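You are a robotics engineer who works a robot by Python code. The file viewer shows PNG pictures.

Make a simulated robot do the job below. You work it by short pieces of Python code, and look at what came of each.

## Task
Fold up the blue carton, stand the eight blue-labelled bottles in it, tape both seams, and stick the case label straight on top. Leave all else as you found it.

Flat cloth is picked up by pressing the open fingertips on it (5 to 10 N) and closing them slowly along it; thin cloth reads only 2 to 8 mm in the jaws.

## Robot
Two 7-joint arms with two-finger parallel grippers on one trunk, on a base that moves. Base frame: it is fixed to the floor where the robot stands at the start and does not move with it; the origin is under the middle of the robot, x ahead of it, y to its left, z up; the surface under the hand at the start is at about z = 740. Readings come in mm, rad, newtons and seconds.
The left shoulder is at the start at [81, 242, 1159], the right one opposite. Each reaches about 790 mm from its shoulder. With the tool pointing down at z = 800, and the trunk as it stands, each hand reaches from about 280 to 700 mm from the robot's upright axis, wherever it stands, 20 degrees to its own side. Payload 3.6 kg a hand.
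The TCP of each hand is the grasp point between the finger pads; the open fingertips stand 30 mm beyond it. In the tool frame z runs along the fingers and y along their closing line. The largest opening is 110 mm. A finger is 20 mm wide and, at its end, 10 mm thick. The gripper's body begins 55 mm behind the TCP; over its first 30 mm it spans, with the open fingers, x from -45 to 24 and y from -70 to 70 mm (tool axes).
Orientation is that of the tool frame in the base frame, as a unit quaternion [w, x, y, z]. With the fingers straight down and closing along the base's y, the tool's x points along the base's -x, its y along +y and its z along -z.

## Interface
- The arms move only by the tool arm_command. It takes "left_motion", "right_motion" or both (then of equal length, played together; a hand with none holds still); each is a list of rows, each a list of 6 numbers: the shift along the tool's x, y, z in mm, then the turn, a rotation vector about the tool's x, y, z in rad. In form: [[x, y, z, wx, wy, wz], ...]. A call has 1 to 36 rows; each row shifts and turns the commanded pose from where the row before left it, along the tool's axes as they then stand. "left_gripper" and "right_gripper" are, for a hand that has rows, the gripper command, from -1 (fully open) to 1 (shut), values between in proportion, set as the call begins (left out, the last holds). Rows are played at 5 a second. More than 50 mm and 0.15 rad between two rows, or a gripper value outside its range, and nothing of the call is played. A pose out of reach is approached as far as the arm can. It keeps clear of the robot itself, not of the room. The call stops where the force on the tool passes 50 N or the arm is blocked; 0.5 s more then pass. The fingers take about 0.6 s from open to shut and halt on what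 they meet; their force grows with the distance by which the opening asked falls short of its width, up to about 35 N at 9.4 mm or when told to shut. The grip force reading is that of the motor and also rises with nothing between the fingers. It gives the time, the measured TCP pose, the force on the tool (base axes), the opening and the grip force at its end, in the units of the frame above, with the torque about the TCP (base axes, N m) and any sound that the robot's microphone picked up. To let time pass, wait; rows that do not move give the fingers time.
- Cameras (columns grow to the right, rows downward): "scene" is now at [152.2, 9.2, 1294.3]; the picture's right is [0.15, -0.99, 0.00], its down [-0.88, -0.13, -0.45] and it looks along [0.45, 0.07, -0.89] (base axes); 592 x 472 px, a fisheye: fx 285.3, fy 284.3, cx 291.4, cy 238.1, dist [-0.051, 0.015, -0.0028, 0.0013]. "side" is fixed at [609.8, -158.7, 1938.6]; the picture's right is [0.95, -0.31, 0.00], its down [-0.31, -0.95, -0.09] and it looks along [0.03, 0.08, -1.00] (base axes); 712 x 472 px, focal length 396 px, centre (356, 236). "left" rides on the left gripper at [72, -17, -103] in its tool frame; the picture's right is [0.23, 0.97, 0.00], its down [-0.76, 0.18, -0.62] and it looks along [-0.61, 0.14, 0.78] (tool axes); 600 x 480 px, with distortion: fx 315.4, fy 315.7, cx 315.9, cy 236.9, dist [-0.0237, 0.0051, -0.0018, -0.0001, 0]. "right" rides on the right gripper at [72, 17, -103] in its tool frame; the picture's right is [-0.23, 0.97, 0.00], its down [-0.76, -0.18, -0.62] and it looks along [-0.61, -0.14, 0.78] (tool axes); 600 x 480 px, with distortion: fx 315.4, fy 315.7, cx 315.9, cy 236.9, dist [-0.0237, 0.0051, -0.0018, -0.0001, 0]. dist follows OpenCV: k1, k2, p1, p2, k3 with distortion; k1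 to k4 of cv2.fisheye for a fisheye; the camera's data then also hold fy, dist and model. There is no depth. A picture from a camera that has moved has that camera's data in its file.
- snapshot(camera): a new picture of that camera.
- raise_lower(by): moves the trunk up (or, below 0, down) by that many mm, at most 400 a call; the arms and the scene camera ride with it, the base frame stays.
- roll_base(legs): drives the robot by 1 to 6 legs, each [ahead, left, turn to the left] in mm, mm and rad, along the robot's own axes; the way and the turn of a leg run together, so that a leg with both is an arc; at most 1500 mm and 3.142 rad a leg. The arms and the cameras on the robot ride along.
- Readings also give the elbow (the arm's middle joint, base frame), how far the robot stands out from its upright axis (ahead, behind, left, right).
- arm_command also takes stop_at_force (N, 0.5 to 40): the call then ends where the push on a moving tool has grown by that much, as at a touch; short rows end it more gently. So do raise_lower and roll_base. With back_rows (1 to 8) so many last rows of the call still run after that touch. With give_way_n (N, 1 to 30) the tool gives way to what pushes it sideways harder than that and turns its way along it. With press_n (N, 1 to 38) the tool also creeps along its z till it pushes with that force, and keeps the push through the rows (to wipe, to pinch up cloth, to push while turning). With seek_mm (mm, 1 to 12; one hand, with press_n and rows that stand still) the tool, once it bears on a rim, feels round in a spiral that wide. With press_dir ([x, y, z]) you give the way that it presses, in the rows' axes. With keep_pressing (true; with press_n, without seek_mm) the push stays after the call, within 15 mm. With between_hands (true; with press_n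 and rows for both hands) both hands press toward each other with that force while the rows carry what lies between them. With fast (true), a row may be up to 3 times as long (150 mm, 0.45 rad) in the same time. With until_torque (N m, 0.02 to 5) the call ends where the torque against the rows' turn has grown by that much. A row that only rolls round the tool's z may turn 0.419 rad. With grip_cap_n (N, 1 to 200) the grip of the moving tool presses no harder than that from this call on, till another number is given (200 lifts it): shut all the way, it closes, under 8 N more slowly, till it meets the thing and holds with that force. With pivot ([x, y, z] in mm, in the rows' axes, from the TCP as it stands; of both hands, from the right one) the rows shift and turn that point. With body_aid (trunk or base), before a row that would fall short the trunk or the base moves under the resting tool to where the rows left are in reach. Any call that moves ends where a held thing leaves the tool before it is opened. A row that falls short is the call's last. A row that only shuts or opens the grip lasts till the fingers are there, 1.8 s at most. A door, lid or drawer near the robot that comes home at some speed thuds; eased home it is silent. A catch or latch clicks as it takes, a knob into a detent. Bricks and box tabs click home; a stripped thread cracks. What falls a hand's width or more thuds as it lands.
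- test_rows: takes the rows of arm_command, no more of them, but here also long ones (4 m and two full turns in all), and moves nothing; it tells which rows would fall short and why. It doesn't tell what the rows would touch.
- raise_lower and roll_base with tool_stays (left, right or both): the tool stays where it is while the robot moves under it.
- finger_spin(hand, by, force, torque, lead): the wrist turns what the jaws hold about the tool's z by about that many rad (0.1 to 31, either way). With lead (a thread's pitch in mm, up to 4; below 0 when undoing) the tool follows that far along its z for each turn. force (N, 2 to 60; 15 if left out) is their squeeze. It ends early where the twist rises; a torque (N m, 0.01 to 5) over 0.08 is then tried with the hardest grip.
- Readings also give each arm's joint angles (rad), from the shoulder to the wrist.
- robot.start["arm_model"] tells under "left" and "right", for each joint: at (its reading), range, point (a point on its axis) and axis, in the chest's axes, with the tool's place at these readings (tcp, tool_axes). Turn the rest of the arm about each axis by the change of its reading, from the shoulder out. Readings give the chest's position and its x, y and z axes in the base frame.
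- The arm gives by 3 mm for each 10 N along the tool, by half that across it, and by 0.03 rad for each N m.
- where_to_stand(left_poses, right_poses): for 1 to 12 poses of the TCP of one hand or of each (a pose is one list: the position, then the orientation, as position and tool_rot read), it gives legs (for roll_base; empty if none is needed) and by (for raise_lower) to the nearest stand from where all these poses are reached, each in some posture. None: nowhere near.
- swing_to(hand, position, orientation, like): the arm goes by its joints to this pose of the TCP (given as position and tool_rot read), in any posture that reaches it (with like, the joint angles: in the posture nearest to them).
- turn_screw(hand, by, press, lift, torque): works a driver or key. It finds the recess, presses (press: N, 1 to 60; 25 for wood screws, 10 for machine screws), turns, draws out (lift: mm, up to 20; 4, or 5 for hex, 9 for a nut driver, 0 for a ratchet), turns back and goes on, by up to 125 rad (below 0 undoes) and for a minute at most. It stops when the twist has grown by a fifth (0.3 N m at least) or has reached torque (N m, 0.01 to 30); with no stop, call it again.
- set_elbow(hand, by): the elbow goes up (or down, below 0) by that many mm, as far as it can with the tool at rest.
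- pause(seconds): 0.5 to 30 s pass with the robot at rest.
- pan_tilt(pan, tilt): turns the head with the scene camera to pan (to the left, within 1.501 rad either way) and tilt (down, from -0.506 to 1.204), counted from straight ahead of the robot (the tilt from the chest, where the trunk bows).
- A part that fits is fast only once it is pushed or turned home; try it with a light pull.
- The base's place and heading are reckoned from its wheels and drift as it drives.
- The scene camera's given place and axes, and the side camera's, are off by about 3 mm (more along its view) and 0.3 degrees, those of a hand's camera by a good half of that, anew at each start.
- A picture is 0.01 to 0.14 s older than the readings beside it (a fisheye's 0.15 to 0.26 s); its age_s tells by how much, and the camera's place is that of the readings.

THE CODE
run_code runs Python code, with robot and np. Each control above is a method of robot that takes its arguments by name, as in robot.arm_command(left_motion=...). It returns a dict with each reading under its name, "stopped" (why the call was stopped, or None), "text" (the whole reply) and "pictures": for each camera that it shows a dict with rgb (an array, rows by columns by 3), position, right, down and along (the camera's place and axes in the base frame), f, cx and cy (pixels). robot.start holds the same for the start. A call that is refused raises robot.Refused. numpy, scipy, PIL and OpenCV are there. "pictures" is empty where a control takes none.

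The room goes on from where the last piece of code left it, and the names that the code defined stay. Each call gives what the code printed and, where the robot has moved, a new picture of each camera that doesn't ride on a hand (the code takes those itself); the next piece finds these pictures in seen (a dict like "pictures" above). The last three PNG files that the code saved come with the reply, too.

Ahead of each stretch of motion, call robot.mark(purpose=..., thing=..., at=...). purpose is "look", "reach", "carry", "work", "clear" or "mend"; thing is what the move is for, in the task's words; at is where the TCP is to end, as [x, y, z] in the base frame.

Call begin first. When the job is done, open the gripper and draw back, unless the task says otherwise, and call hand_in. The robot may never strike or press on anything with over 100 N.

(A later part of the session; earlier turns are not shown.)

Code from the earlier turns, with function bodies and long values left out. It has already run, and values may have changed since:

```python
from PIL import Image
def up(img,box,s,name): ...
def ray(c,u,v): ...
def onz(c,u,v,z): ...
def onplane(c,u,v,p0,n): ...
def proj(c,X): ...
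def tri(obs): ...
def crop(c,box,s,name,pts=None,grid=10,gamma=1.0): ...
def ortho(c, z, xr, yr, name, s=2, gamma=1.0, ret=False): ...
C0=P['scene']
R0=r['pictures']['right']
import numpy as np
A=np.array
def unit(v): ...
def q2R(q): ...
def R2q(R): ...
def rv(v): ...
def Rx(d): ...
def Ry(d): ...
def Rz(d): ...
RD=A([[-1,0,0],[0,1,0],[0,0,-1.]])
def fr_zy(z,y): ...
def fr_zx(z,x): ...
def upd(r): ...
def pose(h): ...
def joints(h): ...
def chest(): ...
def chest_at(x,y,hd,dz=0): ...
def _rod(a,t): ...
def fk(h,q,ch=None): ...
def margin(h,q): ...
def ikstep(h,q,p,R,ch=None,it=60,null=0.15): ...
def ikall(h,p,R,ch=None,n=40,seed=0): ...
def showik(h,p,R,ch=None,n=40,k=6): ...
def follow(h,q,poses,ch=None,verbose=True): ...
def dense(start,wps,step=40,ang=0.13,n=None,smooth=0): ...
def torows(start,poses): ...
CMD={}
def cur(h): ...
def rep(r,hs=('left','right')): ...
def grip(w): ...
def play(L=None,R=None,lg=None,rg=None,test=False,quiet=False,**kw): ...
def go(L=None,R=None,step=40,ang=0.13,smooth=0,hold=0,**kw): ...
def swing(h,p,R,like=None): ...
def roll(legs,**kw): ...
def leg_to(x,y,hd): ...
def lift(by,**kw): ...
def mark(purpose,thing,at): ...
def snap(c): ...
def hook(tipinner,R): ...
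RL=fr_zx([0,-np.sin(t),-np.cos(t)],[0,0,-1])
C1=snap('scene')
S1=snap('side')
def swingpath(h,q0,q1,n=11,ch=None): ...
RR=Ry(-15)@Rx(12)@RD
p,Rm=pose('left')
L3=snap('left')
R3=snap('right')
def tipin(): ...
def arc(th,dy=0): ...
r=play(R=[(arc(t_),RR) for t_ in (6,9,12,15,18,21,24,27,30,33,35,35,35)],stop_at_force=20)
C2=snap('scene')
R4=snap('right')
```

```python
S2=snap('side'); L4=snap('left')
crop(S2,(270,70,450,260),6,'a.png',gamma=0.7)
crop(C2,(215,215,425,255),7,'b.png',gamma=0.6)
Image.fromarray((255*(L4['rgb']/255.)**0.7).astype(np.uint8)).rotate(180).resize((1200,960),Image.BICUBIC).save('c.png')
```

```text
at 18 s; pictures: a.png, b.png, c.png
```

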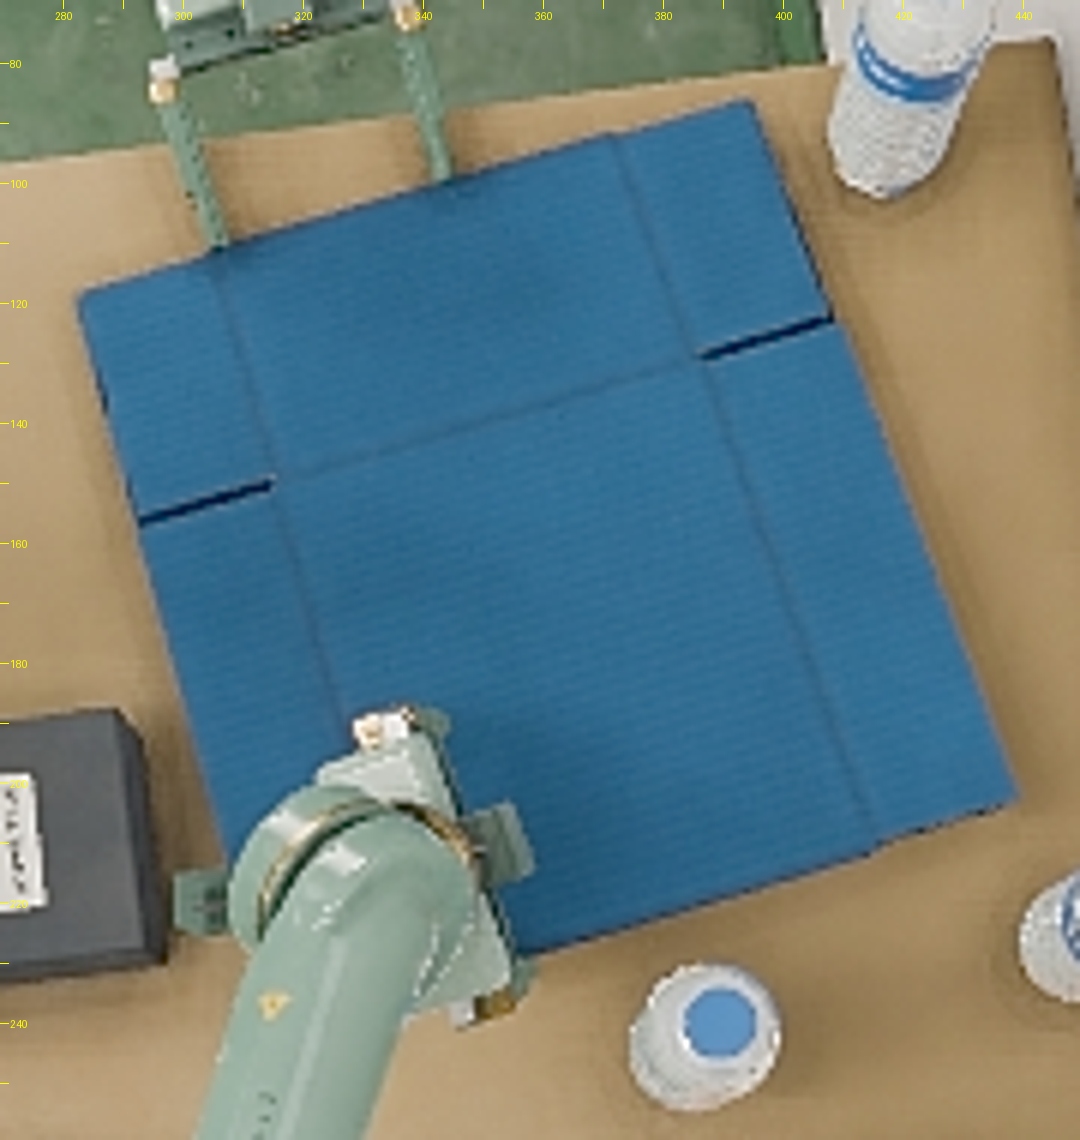

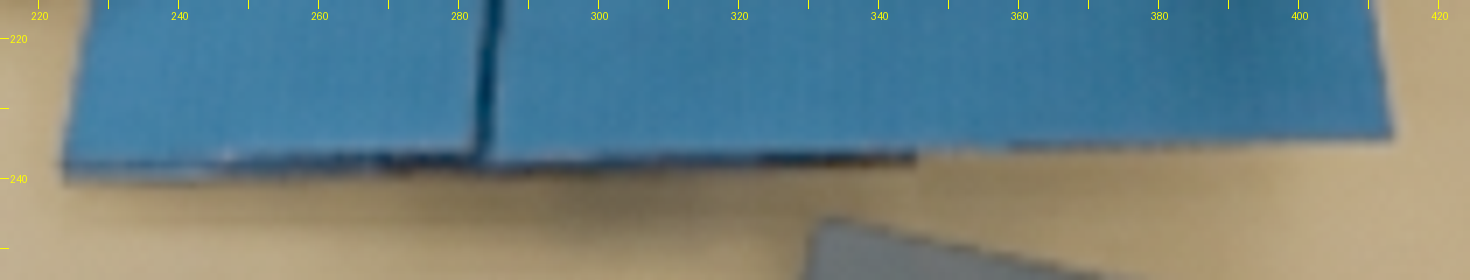

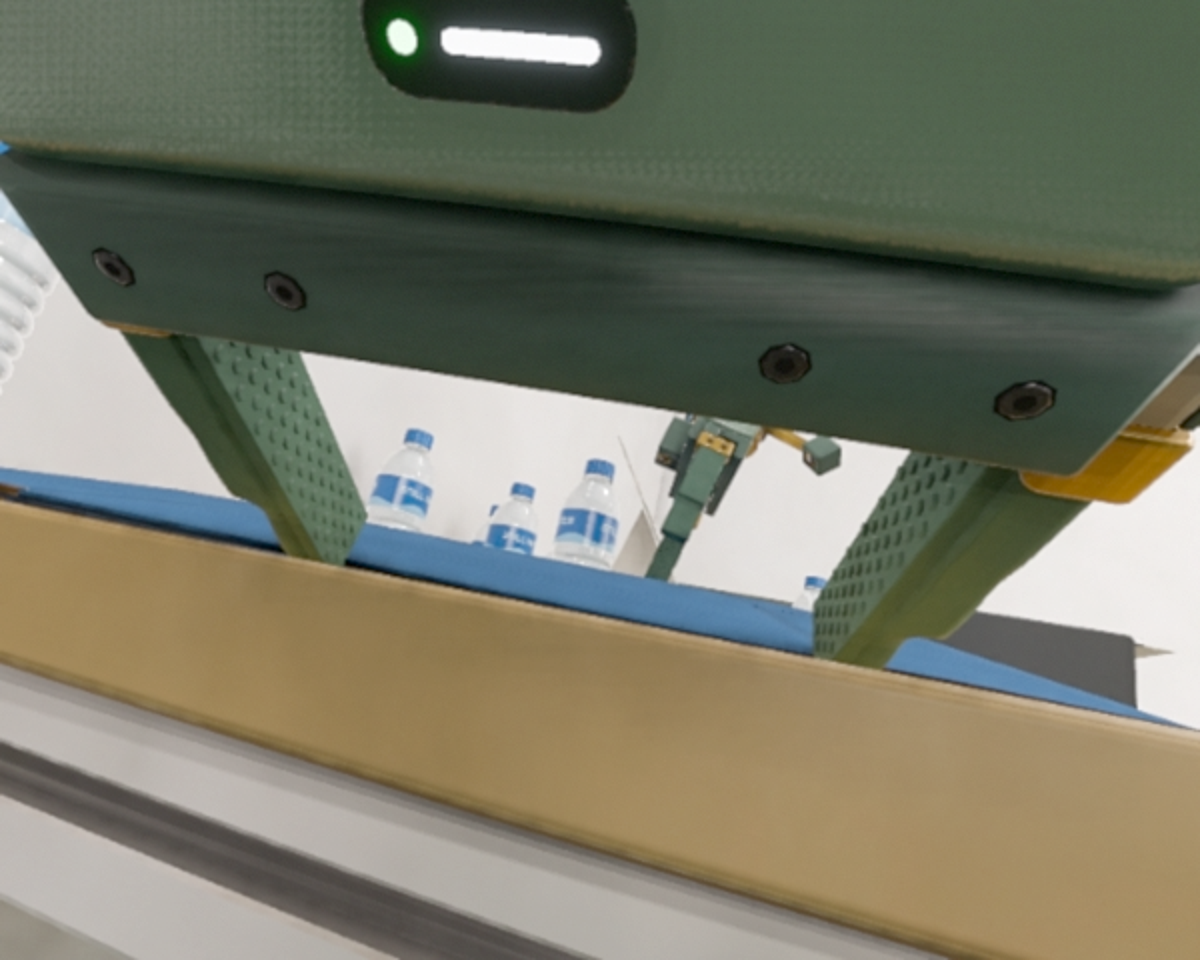

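```python
RR2=Ry(-15)@Rx(3)@RD
t0=CMD['right'][0]-55*RR[:,1]+30*RR[:,2]; print(t0)
dd=unit([0,407,-78])
mark('work','blue carton',hook(t0+dd*13,RR2))
P_=[]
for k in range(1,7):
    Rk=Ry(-15)@Rx(12-9*k/6)@RD; P_.append((hook(t0+dd*12*k/6,Rk),Rk))
r=play(R=P_+[P_[-1]]*2,stop_at_force=16)
rep(r,('left',)); print(tipin())
C2=snap('scene'); crop(C2,(170,90,470,300),4,'a.png',gamma=0.8)
R4=snap('right')
Image.fromarray(R4['rgb']).save('b.png')
```

```text
[641.   -41.22 817.18]
t 19.9 stopped: None left_mean force: [0.14, 37.38, 2.24] right_mean force: [-1.05, -39.58, 5.83] right joints allow a turn about the tool's z of: [5.76, -1.047]
  right [634.4, 9.0, 848.4] F [-0.5, -39.7, 6.3] T [-1.51, -0.05, -0.16] open 110.3 0.4 q [ 1.76  0.53 -2.    1.73 -2.25  1.25 -2.24]
   err right [  1.9  -14.92   1.76] 0.063
t 19.9 stopped: None left_mean force: [0.14, 37.38, 2.24] right_mean force: [-1.05, -39.58, 5.83] right joints allow a turn about the tool's z of: [5.76, -1.047]
  left [675.2, 385.3, 759.1] F [-0.1, 38.2, 2.3] T [0.44, -0.06, -1.17] open 110.0 0.0 q [ 1.03  0.68 -1.39  0.79 -0.84  1.43  0.66]
[641.48 -46.28 819.78]
at 20 s; pictures: scene, side, a.png, b.png
```

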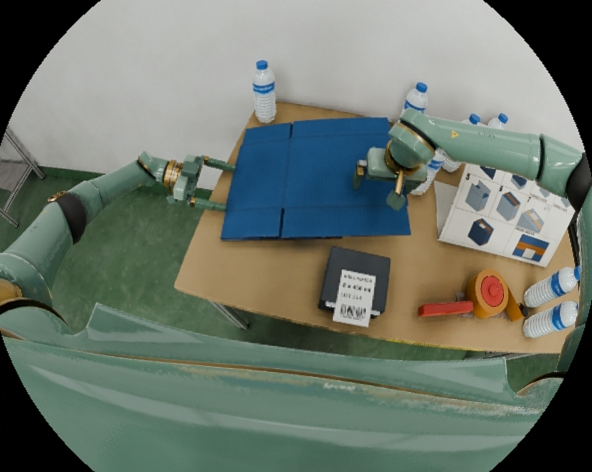

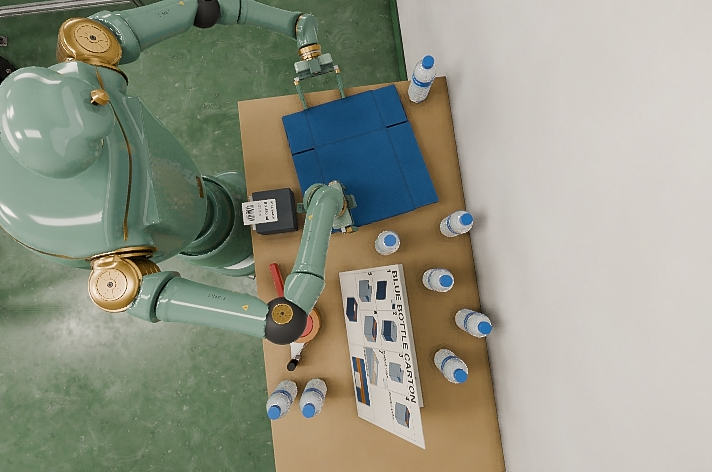

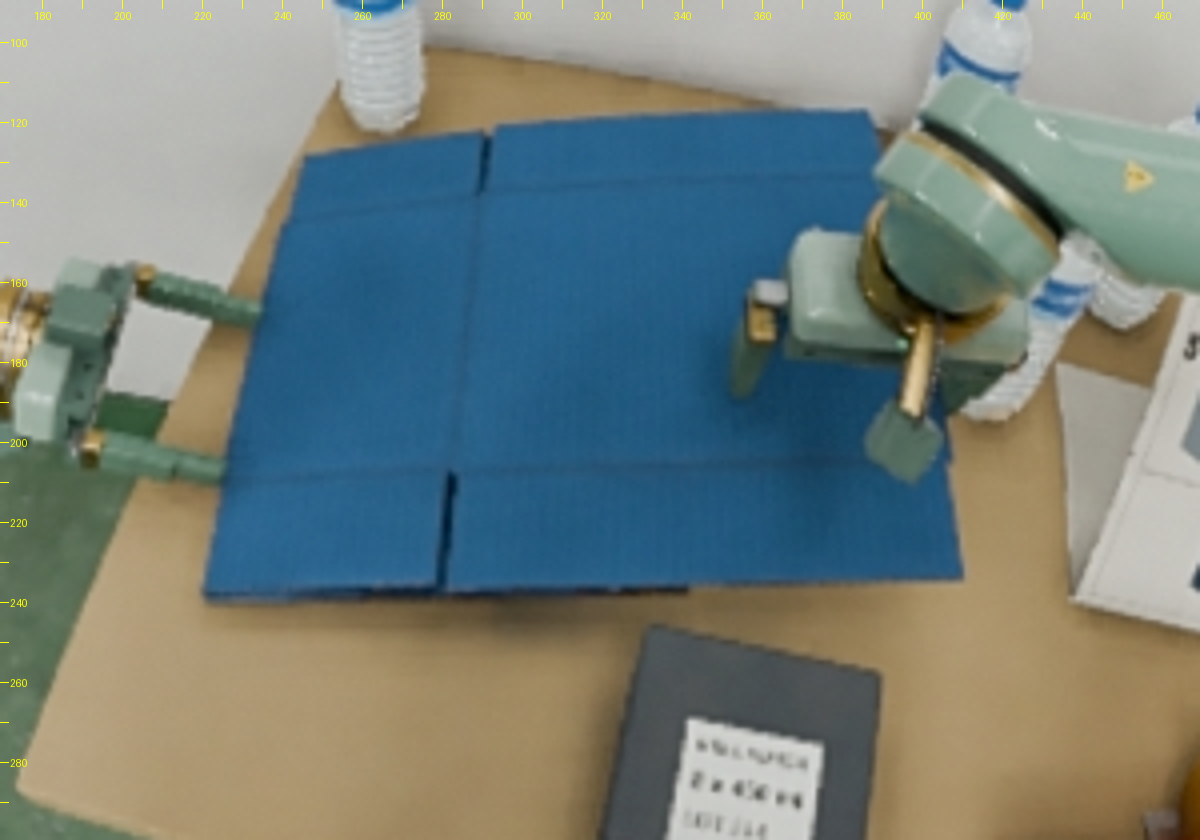

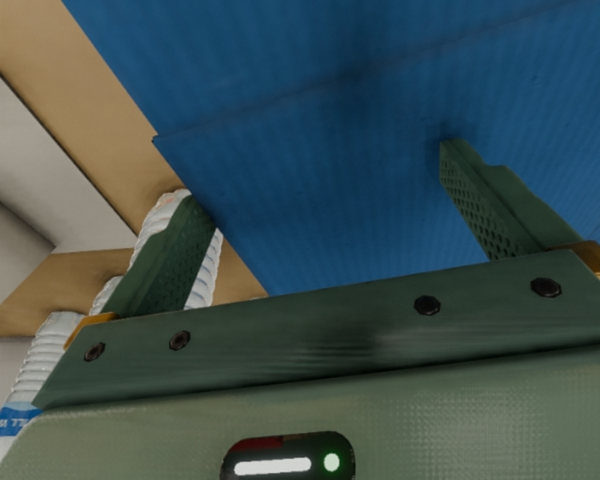

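```python
mark('mend','blue carton',hook([641,-52,748],RR))
t1=CMD['right'][0]-55*RR2[:,1]+30*RR2[:,2]
pl0=A([673.4,366.9,760.2]); 
if 'left' not in CMD: CMD['left']=(pl0,RL)
P_=[];Q_=[]
for k in range(1,9):
    f=k/8; Rk=Ry(-15)@Rx(3+9*f)@RD
    P_.append((hook(t1+(A([641,-52,748])-t1)*f,Rk),Rk)); Q_.append((pl0+A([0,14*f,0.5*f]),RL))
r=play(L=Q_,R=P_)
print(tipin())
RH=fr_zx([1,0,-1],[0,-1,0]); print(RH)
pH=A([515,190,752])+20*RH[:,1]*np.sign(RH[2,1])-30*RH[:,2]
print('hook pose',pH)
follow('right',joints('right'),dense(pose('right'),[(pose('right')[0]+[0,-5,60],RR),(pH+[0,0,80],RH),(pH,RH)]))
showik('right',pH,RH)
RH2=fr_zx([1,0,-1],[0,1,0])
follow('right',joints('right'),dense(pose('right'),[(pose('right')[0]+[0,-5,60],RR),(pH+[0,0,80],RH2),(pH,RH2)]))
showik('right',pH,RH2)
```

```text
t 21.8 stopped: None left joints allow a turn about the tool's z of: [3.665, -2.443] right joints allow a turn about the tool's z of: [5.934, -0.873]
  left [675.1, 384.6, 760.5] F [-1.6, 7.4, 0.5] T [0.09, -0.07, -0.52] open 110.0 0.1 q [ 1.02  0.68 -1.38  0.78 -0.83  1.44  0.65]
  right [631.8, -7.4, 787.1] F [0.9, -7.3, -0.7] T [-0.27, 0.02, -0.1] open 110.1 0.1 q [ 1.56  0.65 -1.94  1.65 -2.16  0.94 -2.36]
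   err left [ 1.7  3.7 -0.2] 0.011
   err right [ 1.35 -2.96 -0.29] 0.012
[641.99 -55.43 748.19]
[[ 0.   -0.71  0.71]
 [-1.   -0.    0.  ]
 [ 0.   -0.71 -0.71]]
hook pose [507.93 190.   787.36]
   right err 22.6 0.096 minmarg [0.85 0.02 0.02 0.41 0.02 1.35 0.55] end [ 1.86 -0.38 -2.55  1.93 -2.84  1.5  -2.41] jump 0.15
   right [ 0.22  0.02 -1.01  1.92 -0.04 -1.71 -0.19] marg 0.42 elbow [204. -33. 848.]
   right [ 0.15 -0.02 -0.95  1.92  2.05  1.65  1.86] marg 0.38 elbow [187. -18. 848.]
   right err 22.5 0.119 minmarg [0.77 0.02 0.02 0.34 0.02 1.29 0.6 ] end [ 1.86 -0.38 -2.55  1.93 -2.84  1.5   0.73] jump 0.56
   right [ 1.14  0.14 -1.89  1.92  0.8  -2.04 -2.19] marg 0.54 elbow [424. -90. 975.]
   right [ 0.22  0.03 -1.01  1.92  2.07  1.71 -1.23] marg 0.43 elbow [206. -34. 848.]
   right [-0.1  -0.25 -0.72  1.92 -0.35 -1.36  2.45] marg 0.15 elbow [125.  52. 866.]
at 22 s; pictures: scene, side
```

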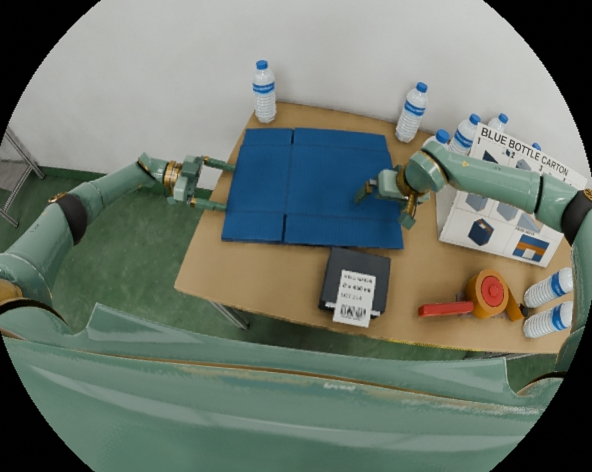

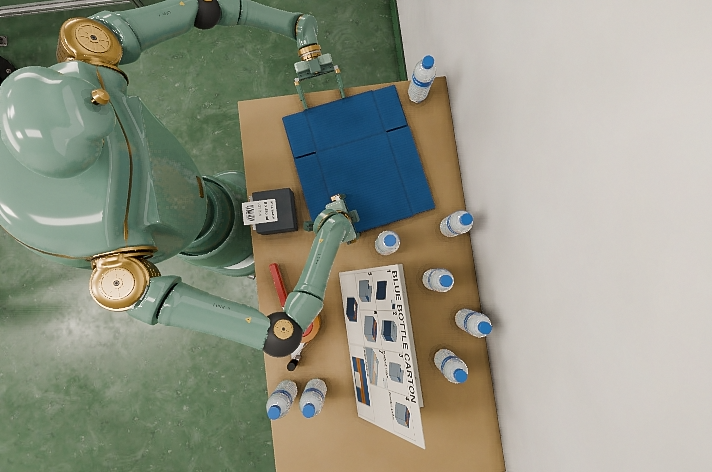

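```python
C3=snap('scene');S3=snap('side');R5=snap('right')
ortho(C3,752,(490,650),(-80,400),'a.png',s=3,gamma=0.7)
ortho(S3,752,(490,930),(-80,400),'b.png',s=3,gamma=0.7)
def Rhook(phi,sg): 
    a=np.radians(phi); return fr_zx([np.cos(a),0,-np.sin(a)],[0,sg,0])
def up_n(phi): a=np.radians(phi); return A([np.sin(a),0,np.cos(a)])
def hookpose(T,phi,w,sg):
    R=Rhook(phi,sg); return A(T,float)+w/2*up_n(phi)-30*R[:,2],R
Hx,Hz,yE=607,751.5,358
def rolled(pr,th):
    o=A([0,yE,743.5]); Q=Rx(-th); return o+Q@(pr[0]-o),Q@pr[1]
def pinch(beta,sg,gap=10,y=245):
    a=np.radians(beta); return hookpose(A([Hx,y,Hz])+gap*A([-np.cos(a),0,np.sin(a)]),beta,3,sg)
for sg in(1,-1):
    print('sg',sg)
    W=[(pose('left')[0]+[-10,10,110],RL),hookpose([525,245,830],68,50,sg),hookpose([530,245,747],68,50,sg),pinch(45,sg),rolled(pinch(45,sg),30),rolled(pinch(25,sg),60),rolled(pinch(0,sg),90),rolled(pinch(0,sg),120),rolled(pinch(0,sg),90)]
    Rup=Ry(90)@W[-1][1]; W+=[(A([560,380,1060]),Ry(45)@W[-1][1]),(A([560,380,1090]),Rup)]
    q=joints('left'); pr=pose('left')
    for w in W:
        o=follow('left',q,dense(pr,[w])); q=o[-1][0]; pr=w
    showik('left',*W[2],n=20,k=3)
```

```text
sg 1
   left err 0.0 0.000 minmarg [1.87 1.19 1.22 0.95 2.02 1.51 2.01] end [ 1.09  0.96 -1.3   1.28 -0.84  1.27  0.99] jump 0.16
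   left err 0.1 0.001 minmarg [1.41 0.89 0.76 0.31 0.02 1.02 0.13] end [ 1.56  0.48 -1.81  2.18 -2.84  1.84  2.87] jump 0.36
   left err 10.7 0.063 minmarg [1.41 0.83 0.58 0.38 0.02 1.13 0.02] end [ 1.47  0.43 -1.98  2.02 -2.84  1.6   2.98] jump 0.07
   left err 86.4 0.529 minmarg [1.38 0.72 0.33 0.46 0.02 1.18 0.02] end [ 1.59  0.32 -2.24  2.05 -2.84  1.68  2.98] jump 0.07
   left err 120.4 0.636 minmarg [1.42 0.85 0.4  0.17 0.02 1.23 0.02] end [ 0.91  0.88 -1.41  2.34 -2.84  1.33  2.98] jump 0.28
   left err 124.1 0.771 minmarg [0.88 0.07 1.46 0.11 0.02 1.59 0.02] end [-0.27 -0.22  0.05  2.21 -2.63  0.7   1.61] jump 1.55
   left err 0.1 0.000 minmarg [0.8  0.12 2.51 0.32 0.32 2.28 1.3 ] end [-0.35 -0.26 -0.    2.11 -1.91  0.04  1.67] jump 0.19
   left err 0.1 0.001 minmarg [0.8  0.18 2.47 0.41 1.09 2.56 0.68] end [-0.35  0.16 -0.1   2.06 -1.55 -0.3   2.32] jump 0.22
   left err 0.0 0.000 minmarg [0.81 0.56 2.25 0.4  1.38 2.32 0.85] end [-0.28  0.2  -0.31  2.11 -1.29 -0.55  1.59] jump 0.16
   left err 66.8 0.201 minmarg [0.89 0.02 2.22 0.02 2.11 0.02 1.85] end [ 0.72 -0.38  0.12  2.49  0.6  -2.84  0.68] jump 0.47
   left err 198.8 0.701 minmarg [1.45 0.02 1.79 0.02 2.36 0.02 2.52] end [ 1.52 -0.38  0.78  2.24 -0.5  -2.84  0.22] jump 0.22
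   left [ 0.97  0.49 -1.43  2.01  1.13 -1.98  0.61] marg 0.88 elbow [442. 533. 961.]
   left [ 0.29  0.08 -0.64  2.01  0.66 -2.22 -0.08] marg 0.48 elbow [281. 435. 852.]
   left [ 0.2  -0.06 -0.52  2.01  2.13  2.16  1.35] marg 0.34 elbow [251. 397. 849.]
sg -1
   left err 0.0 0.000 minmarg [1.87 1.19 1.22 0.95 2.02 1.51 2.01] end [ 1.09  0.96 -1.3   1.28 -0.84  1.27  0.99] jump 0.16
   left err 0.2 0.001 minmarg [1.29 0.02 1.2  0.18 2.09 0.4  0.32] end [ 0.18 -0.38 -0.39  2.18  0.41 -2.46  2.68] jump 0.25
   left err 0.0 0.000 minmarg [1.24 0.04 2.19 0.38 2.55 0.58 0.41] end [ 0.09 -0.28 -0.36  2.01  0.24 -2.03  2.53] jump 0.14
   left err 0.0 0.000 minmarg [1.18 0.17 2.11 0.5  2.71 0.99 0.5 ] end [ 0.02 -0.14 -0.45  1.97 -0.16 -1.4   2.45] jump 0.16
   left err 0.0 0.000 minmarg [1.1  0.25 2.17 0.29 2.39 1.49 0.6 ] end [-0.05 -0.1  -0.18  2.22  0.47 -1.34  2.35] jump 0.13
   left err 0.0 0.000 minmarg [0.88 0.31 2.43 0.27 2.16 1.67 0.67] end [-0.27 -0.07 -0.04  2.21  0.7  -0.59  2.18] jump 0.15
   left err 0.0 0.000 minmarg [0.8  0.15 2.54 0.32 1.92 2.37 0.85] end [-0.35 -0.25 -0.01  2.11  0.94 -0.02  1.99] jump 0.10
   left err 0.0 0.000 minmarg [0.8  0.19 2.45 0.41 1.41 2.53 0.84] end [-0.34  0.19 -0.11  2.06  1.45  0.34  2.16] jump 0.15
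   left err 0.0 0.000 minmarg [0.82 0.58 2.26 0.4  1.29 2.32 1.03] end [-0.28  0.2  -0.31  2.11  1.57  0.54  1.31] jump 0.18
   left err 64.6 0.201 minmarg [0.91 0.68 1.86 0.02 0.24 0.02 2.17] end [ 1.11  0.82 -0.7   2.49  2.62  2.84 -0.01] jump 0.55
   left err 175.6 0.927 minmarg [0.98 1.2  1.35 0.02 0.02 0.02 2.66] end [ 1.99  0.8  -1.21  2.05  2.84  2.84 -0.34] jump 0.21
   left [ 1.33  0.47 -1.82  2.01  1.19 -1.73 -2.37] marg 0.63 elbow [ 494.  524. 1035.]
   left [ 0.23 -0.   -0.57  2.01  2.16  2.19 -1.74] marg 0.40 elbow [262. 412. 849.]
   left [ 1.7   0.3  -2.24  2.01 -2.73  1.37  0.17] marg 0.13 elbow [ 530.  474. 1127.]
at 22 s; pictures: a.png, b.png
```

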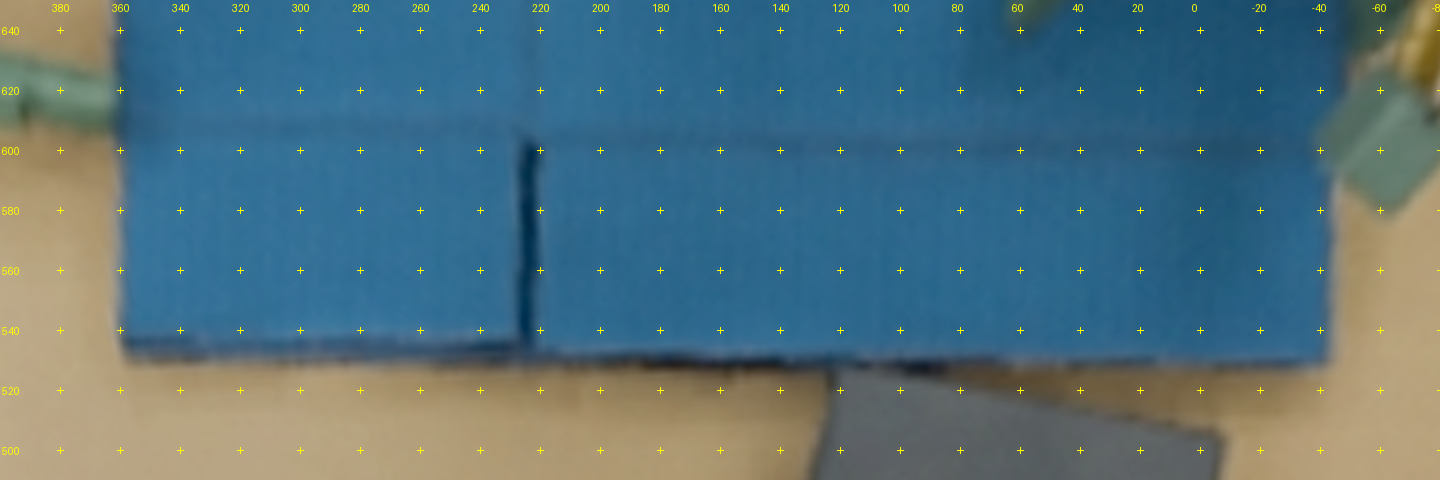

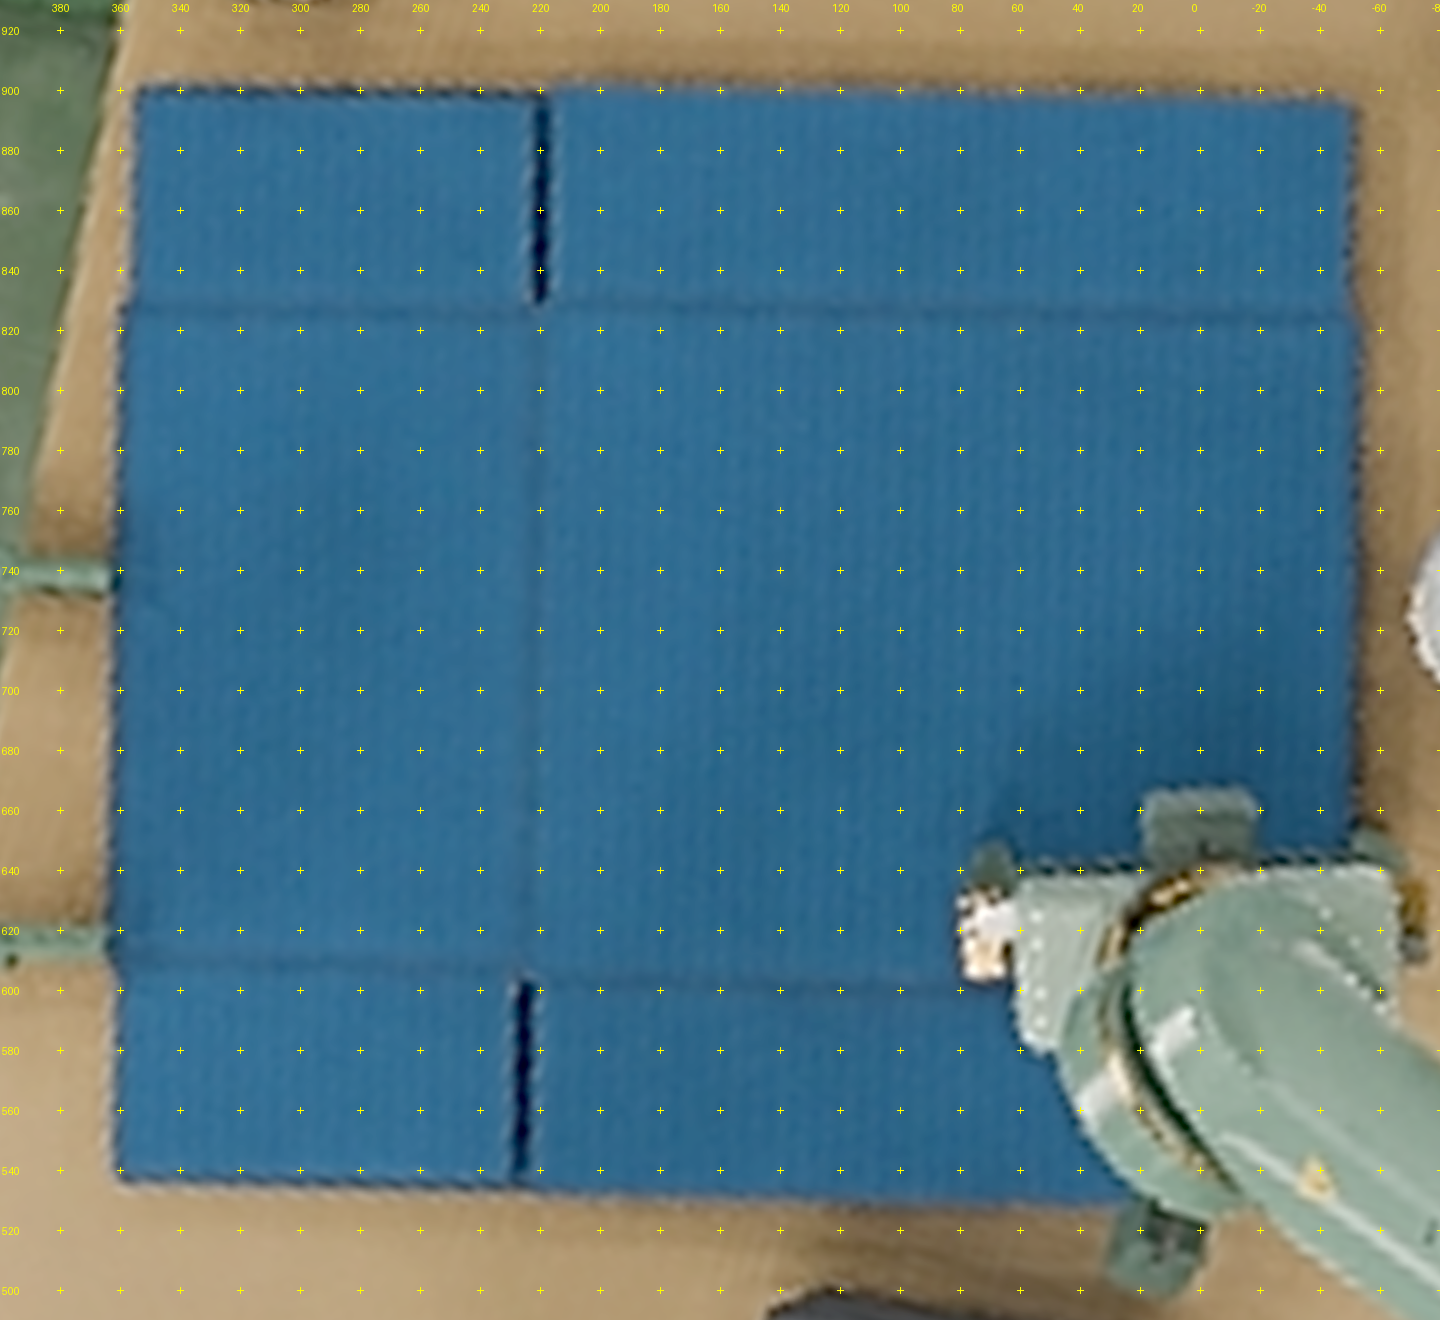

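```python
print('roller top',tri([(S1,290.8,366.2),(C0,471.3,283)]))
ims=[]
for c,z,n in((S1,795,'a'),(C0,795,'b'),(C1,795,'c'),(R0,795,'d'),(S2,795,'e'),(C3,795,'f')):
    ortho(c,z,(320,480),(-400,-50),'t.png',s=2.2,gamma=0.75); ims.append(Image.open('t.png').copy())
w,hh=ims[0].size
im=Image.new('RGB',(w*2,hh*3))
for i,x in enumerate(ims): im.paste(x,((i%2)*w,(i//2)*hh))
im.save('a.png')
crop(C0,(440,245,485,300),20,'b.png',gamma=0.6)
crop(S1,(278,335,315,378),24,'c.png',gamma=0.7)
import os; os.remove('t.png')
```

```text
roller top (array([ 351.53, -357.5 ,  789.5 ]), [1.0, 1.0])
at 22 s; pictures: a.png, b.png, c.png
```

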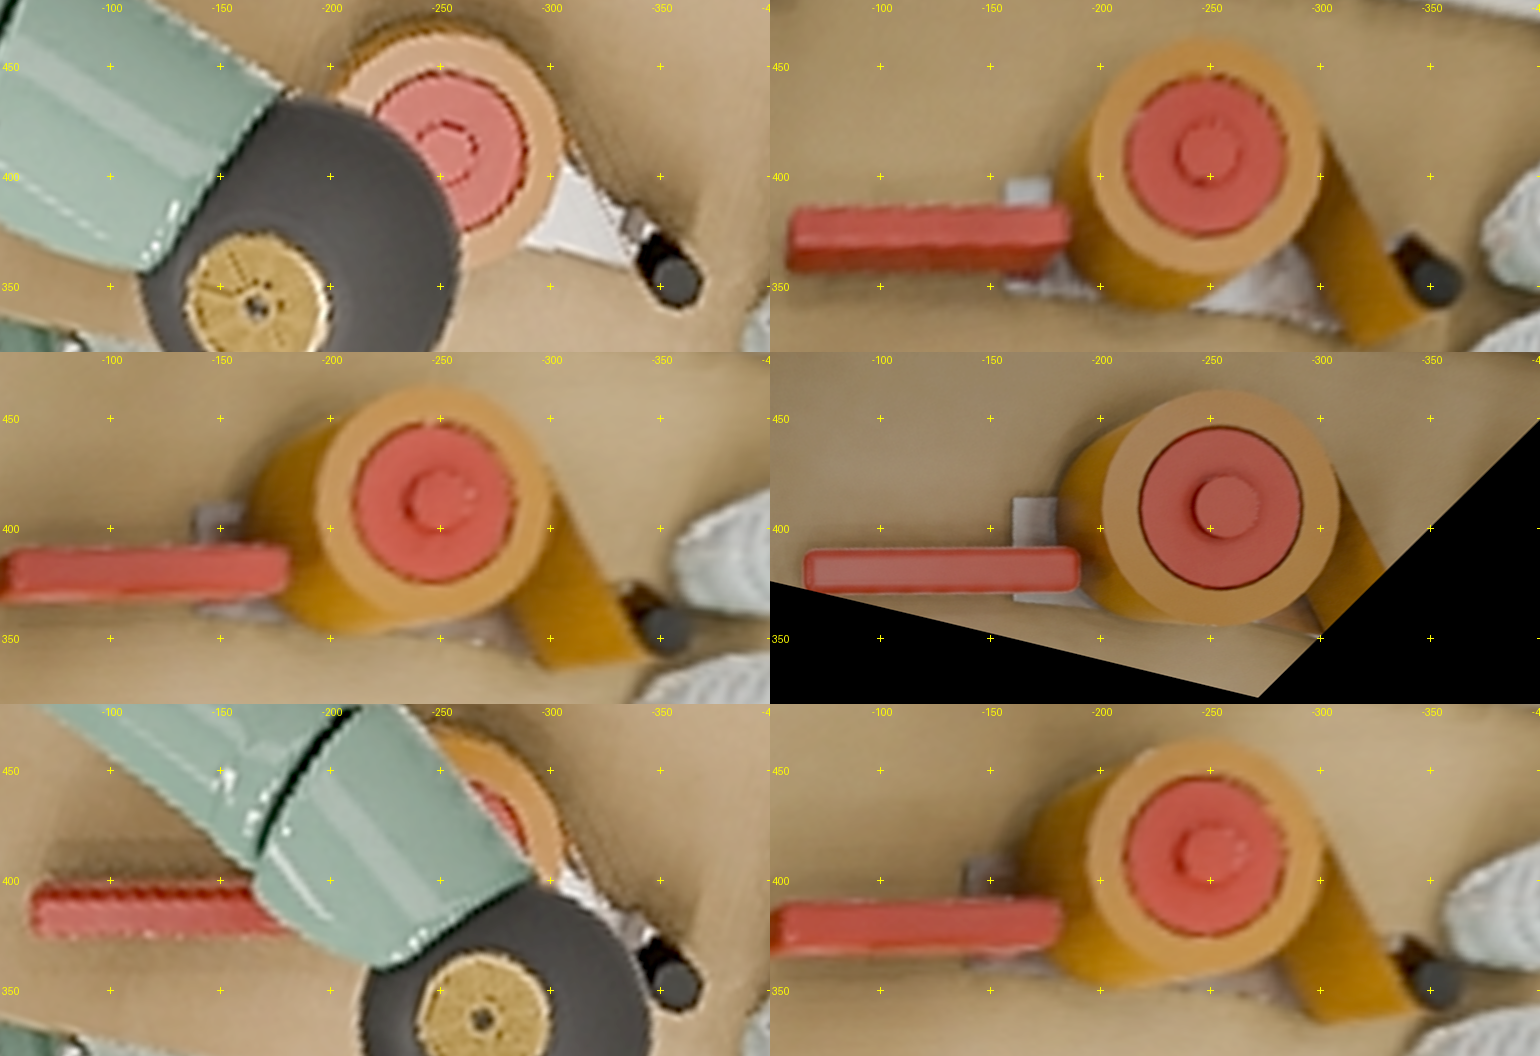

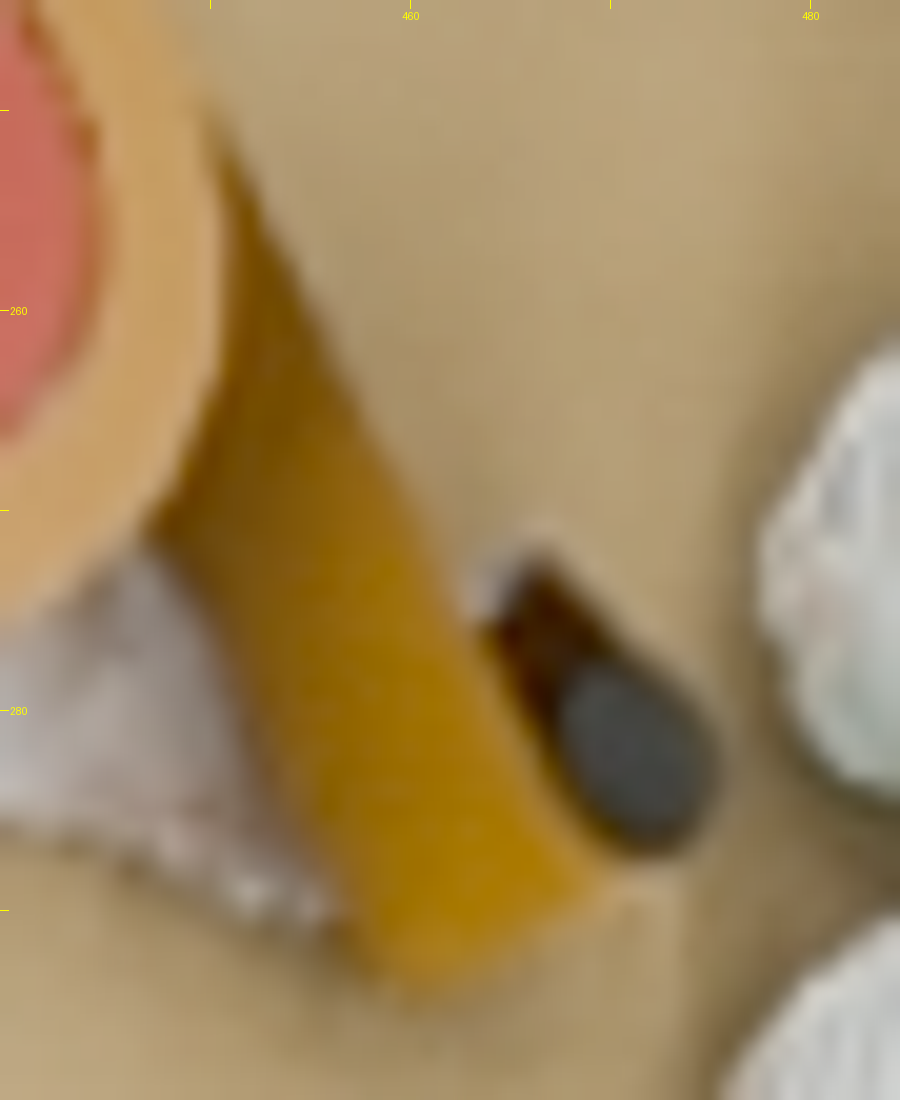

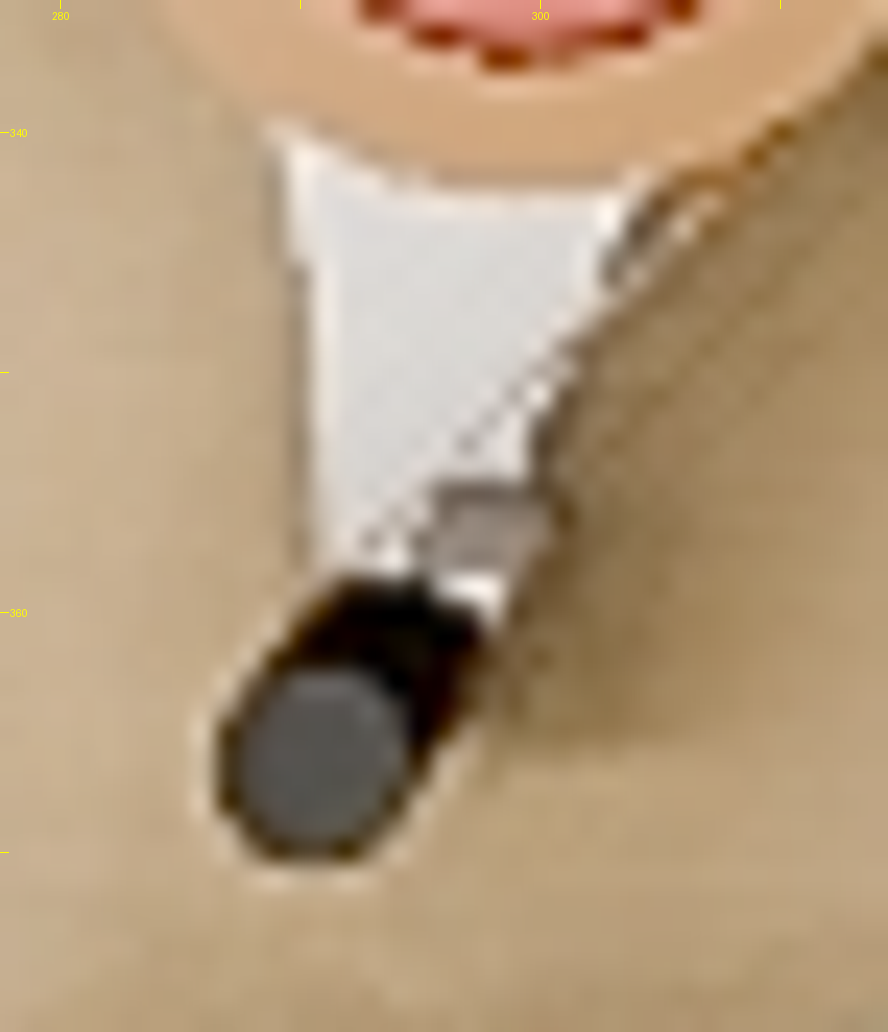

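```python
sg=1; Hx=608; yE=360
def Ltask():
    W=[hookpose([532,248,747],68,50,sg),pinch(45,sg,y=248),rolled(pinch(45,sg,y=248),30),rolled(pinch(25,sg,y=248),60),rolled(pinch(0,sg,y=248),90),rolled(pinch(0,sg,y=248),120),rolled(pinch(0,sg,-10,y=248),90)]
    R9=W[-1][1]
    W+=[(A([570,370,1015]),Ry(30)@R9),(A([600,370,1095]),Rz(-15)@Ry(60)@R9),(A([690,330,1085]),Rz(-45)@Ry(90)@R9),(A([745,290,1060]),Rz(-56)@Ry(90)@R9)]
    return W
def torsoclear(h,q,ch,b):
    p,R,pts,_=fk(h,q,ch); e,w=pts[3],pts[5]; m=1e9
    for s_ in np.linspace(0,1,5):
        x=e+(w-e)*s_; l=ch[1].T@(x-ch[0])
        z=l[2]; a=np.interp(z,[-450,-300,-150,0,100],[150,160,190,170,100]); bb=np.interp(z,[-450,-300,-150,0,100],[140,150,190,200,120])
        rr=np.hypot(l[0]/a,l[1]/bb); m=min(m,(rr-1)*min(a,bb)-50)
    return m
def evalpath(h,W,b,q0=None,nmax=None):
    ch=chest_at(*b)
    q=q0
    for j in range(3): q,ep,er=ikstep(h,q,*W[0],ch,null=0.5)
    o=follow(h,q,dense(W[0],W[1:],60,0.25),ch,verbose=False)
    Q=A([x[0] for x in o]); 
    return max(ep,max(x[1] for x in o)),A([margin(h,x) for x in Q]).min(0),min(torsoclear(h,x,ch,b) for x in Q),Q
q0=A([0.97,0.49,-1.43,2.01,1.13,-1.98,0.61])
W=Ltask()
for b in[(121,197,-0.1,0),(121,197,-0.1,150),(60,197,-0.1,0),(60,197,-0.1,100),(60,170,-0.1,150),(20,170,-0.1,0),(20,170,-0.1,100),(40,130,-0.1,100),(60,130,0,100),(60,150,-0.25,100)]:
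    e,m,c,Q=evalpath('left',W[:7],b,q0); e2,m2,c2,Q2=evalpath('left',W[6:10],b,Q[-1])
    print(b,'%.0f'%e,m,'%.0f'%c,'|','%.0f'%e2,m2,'%.0f'%c2)
```

```text
(121, 197, -0.1, 0) 0 [1.04 0.91 0.99 0.26 1.79 0.95 0.45] 75 | 216 [1.09 0.02 1.61 0.02 2.16 0.02 1.7 ] 51
(121, 197, -0.1, 150) 0 [1.14 0.77 1.19 0.77 1.29 1.46 0.02] 110 | 0 [1.07 0.76 1.46 0.07 0.82 0.31 1.16] 77
(60, 197, -0.1, 0) 0 [1.09 0.84 1.1  0.43 1.74 1.12 0.68] 125 | 163 [1.25 0.02 1.66 0.07 2.   0.02 1.83] 50
(60, 197, -0.1, 100) 0 [1.15 0.71 1.21 0.75 1.26 1.42 0.13] 113 | 0 [1.18 0.62 1.46 0.17 0.78 0.29 1.47] 107
(60, 170, -0.1, 150) 0 [1.12 0.17 1.25 0.92 1.57 1.63 2.01] -17 | 0 [1.07 0.04 2.12 0.26 1.85 0.02 2.29] -22
(20, 170, -0.1, 0) 0 [1.12 0.62 1.19 0.54 1.74 1.25 1.09] 110 | 0 [1.15 0.69 1.37 0.2  0.63 0.25 1.47] 136
(20, 170, -0.1, 100) 0 [1.17 0.18 1.26 0.86 1.77 1.55 2.17] -10 | 0 [1.18 0.05 2.08 0.3  1.84 0.02 2.25] 21
(40, 130, -0.1, 100) 0 [1.1  0.28 1.28 0.78 1.88 1.55 2.17] 15 | 0 [1.1  0.48 1.56 0.22 0.84 0.37 1.74] 71
(60, 130, 0, 100) 0 [1.12 0.3  1.25 0.8  2.06 1.54 2.28] 20 | 0 [1.12 0.45 1.53 0.23 0.85 0.28 1.72] 58
(60, 150, -0.25, 100) 0 [0.96 0.88 1.28 0.62 1.3  1.44 0.02] 164 | 0 [0.93 0.91 1.48 0.04 0.69 0.56 1.41] 145
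at 22 s; pictures: none, as the robot has not moved
```

```python
pr=CMD['right'][0]; pl=CMD['left'][0]
mark('clear','blue carton',pr+[0,0,80])
go(L=[(pl+[0,10,6],RL),(pl+[0,20,110],RL)],R=[(pr+[0,-7,3],RR),(pr+[5,30,80],RR)],step=30,smooth=0,quiet=True)
mark('reach','blue carton',[545,10,865])
roll([leg_to(30,180,-0.1)])
pre=hookpose([515,248,850],68,50,1)
s=showik('left',*pre,n=15,k=3)
qq,_,_=ikstep('left',q0,*pre); print(qq)
swingpath('left',joints('left'),qq)
```

```text
t 24.2 stopped: None
  left [585.5, 384.1, 868.8] F [0.4, 0.1, -0.8] T [-0.01, 0.02, -0.01] open 110.0 0.1 q [ 1.13  0.95 -1.34  1.23 -0.82  1.3   0.96]
  right [546.0, 9.4, 867.6] F [1.3, -0.5, 0.3] T [0.02, 0.02, 0.02] open 110.1 0.2 q [ 1.72  0.62 -1.89  1.75 -2.09  1.1  -2.35]
  base [24.6, 178.7, -0.103]
   left [ 1.43  0.58 -1.53  1.99  1.49 -1.87  0.54] marg 0.98 elbow [ 410.  534. 1074.]
   left [ 1.61  0.57 -1.73  1.99 -2.67  1.69  2.67] marg 0.19 elbow [ 421.  530. 1116.]
   left [ 0.49 -0.24 -0.28  1.99  0.78 -2.63 -0.24] marg 0.16 elbow [244. 322. 880.]
[ 1.24  0.55 -1.3   1.99  1.48 -2.06  0.52]
  0.0 tip [584. 356. 859.] cam [583. 506. 837.] wrist [583. 563. 934.] elbow [ 326.  635. 1046.]
  0.1 tip [630. 314. 885.] cam [611. 460. 850.] wrist [585. 522. 941.] elbow [ 334.  626. 1043.]
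  0.2 tip [670. 284. 910.] cam [630. 423. 866.] wrist [582. 482. 949.] elbow [ 342.  616. 1040.]
  0.3 tip [701. 265. 926.] cam [638. 394. 879.] wrist [577. 444. 960.] elbow [ 350.  606. 1037.]
  0.4 tip [719. 254. 928.] cam [634. 372. 888.] wrist [567. 407. 972.] elbow [ 357.  596. 1035.]
  0.5 tip [721. 245. 917.] cam [619. 355. 894.] wrist [555. 373. 985.] elbow [ 364.  585. 1033.]
  0.6 tip [705. 238. 897.] cam [594. 341. 900.] wrist [ 540.  342. 1000.] elbow [ 371.  574. 1031.]
  0.7 tip [672. 233. 875.] cam [563. 331. 911.] wrist [ 522.  313. 1015.] elbow [ 377.  563. 1030.]
  0.8 tip [628. 232. 859.] cam [531. 326. 929.] wrist [ 502.  288. 1031.] elbow [ 384.  552. 1029.]
  0.9 tip [580. 238. 853.] cam [505. 323. 953.] wrist [ 480.  266. 1047.] elbow [ 389.  541. 1029.]
  1.0 tip [538. 248. 859.] cam [488. 320. 983.] wrist [ 456.  248. 1063.] elbow [ 395.  529. 1029.]
at 24 s; pictures: scene, side
```

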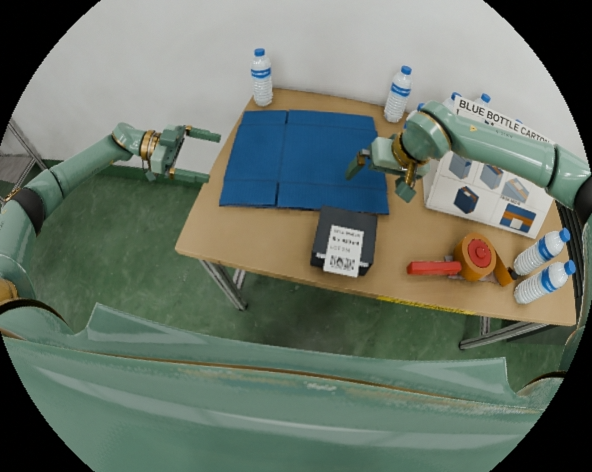

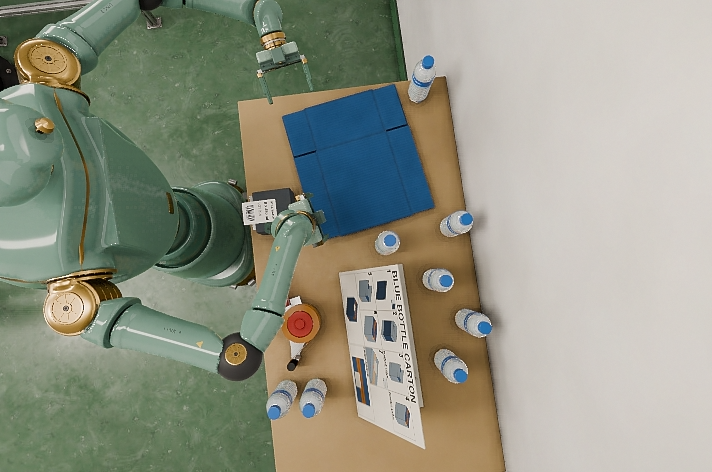

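```python
mark('reach','blue carton',pre[0])
swing('left',*pre,like=(qq+s[0])/2)
RP=Rx(20)@RD
def tippose(tip,R): return A(tip,float)-30*R[:,2],R
Lw=[hookpose([520,248,768],68,50,1)]; Rw=[tippose([543,105,830],RP),tippose([541,115,780],RP)]
go(Lw,Rw,smooth=30,test=True)
mark('reach','blue carton',Lw[-1][0])
go(Lw,Rw,smooth=30,step=25,lg=grip(50),rg=1)
L5=snap('left');R6=snap('right')
Image.fromarray((255*(L5['rgb']/255.)**0.7).astype(np.uint8)).resize((1200,960),Image.BICUBIC).save('a.png')
Image.fromarray((255*(R6['rgb']/255.)**0.7).astype(np.uint8)).resize((1200,960),Image.BICUBIC).save('b.png')
```

```text
t 28.2 stopped: None
  left [527.4, 247.8, 886.9] F [-0.2, -0.4, -0.4] T [0.0, 0.01, -0.01] open 110.0 0.0 q [ 1.35  0.57 -1.44  1.99  1.49 -1.94  0.53]
test 4 rows: every row is in reach
t 30.0 stopped: None left joints allow a turn about the tool's z of: [3.491, -3.491] right joints allow a turn about the tool's z of: [5.934, -0.349]
  left [532.1, 247.2, 805.9] F [-0.3, 0.2, 0.4] T [0.01, 0.01, 0.0] open 50.3 0.0 q [ 1.19  0.54 -1.48  1.85  1.23 -1.75  0.41]
  right [540.5, 106.4, 807.3] F [-0.1, -0.6, -0.3] T [0.01, 0.0, 0.0] open 0.1 27.0 q [ 1.53  0.33 -1.81  1.38 -1.8   1.11 -2.55]
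   err left [ 0.16 -0.8   0.72] 0.003
   err right [-0.5   1.66 -0.89] 0.005
at 30 s; pictures: scene, side, a.png, b.png
```

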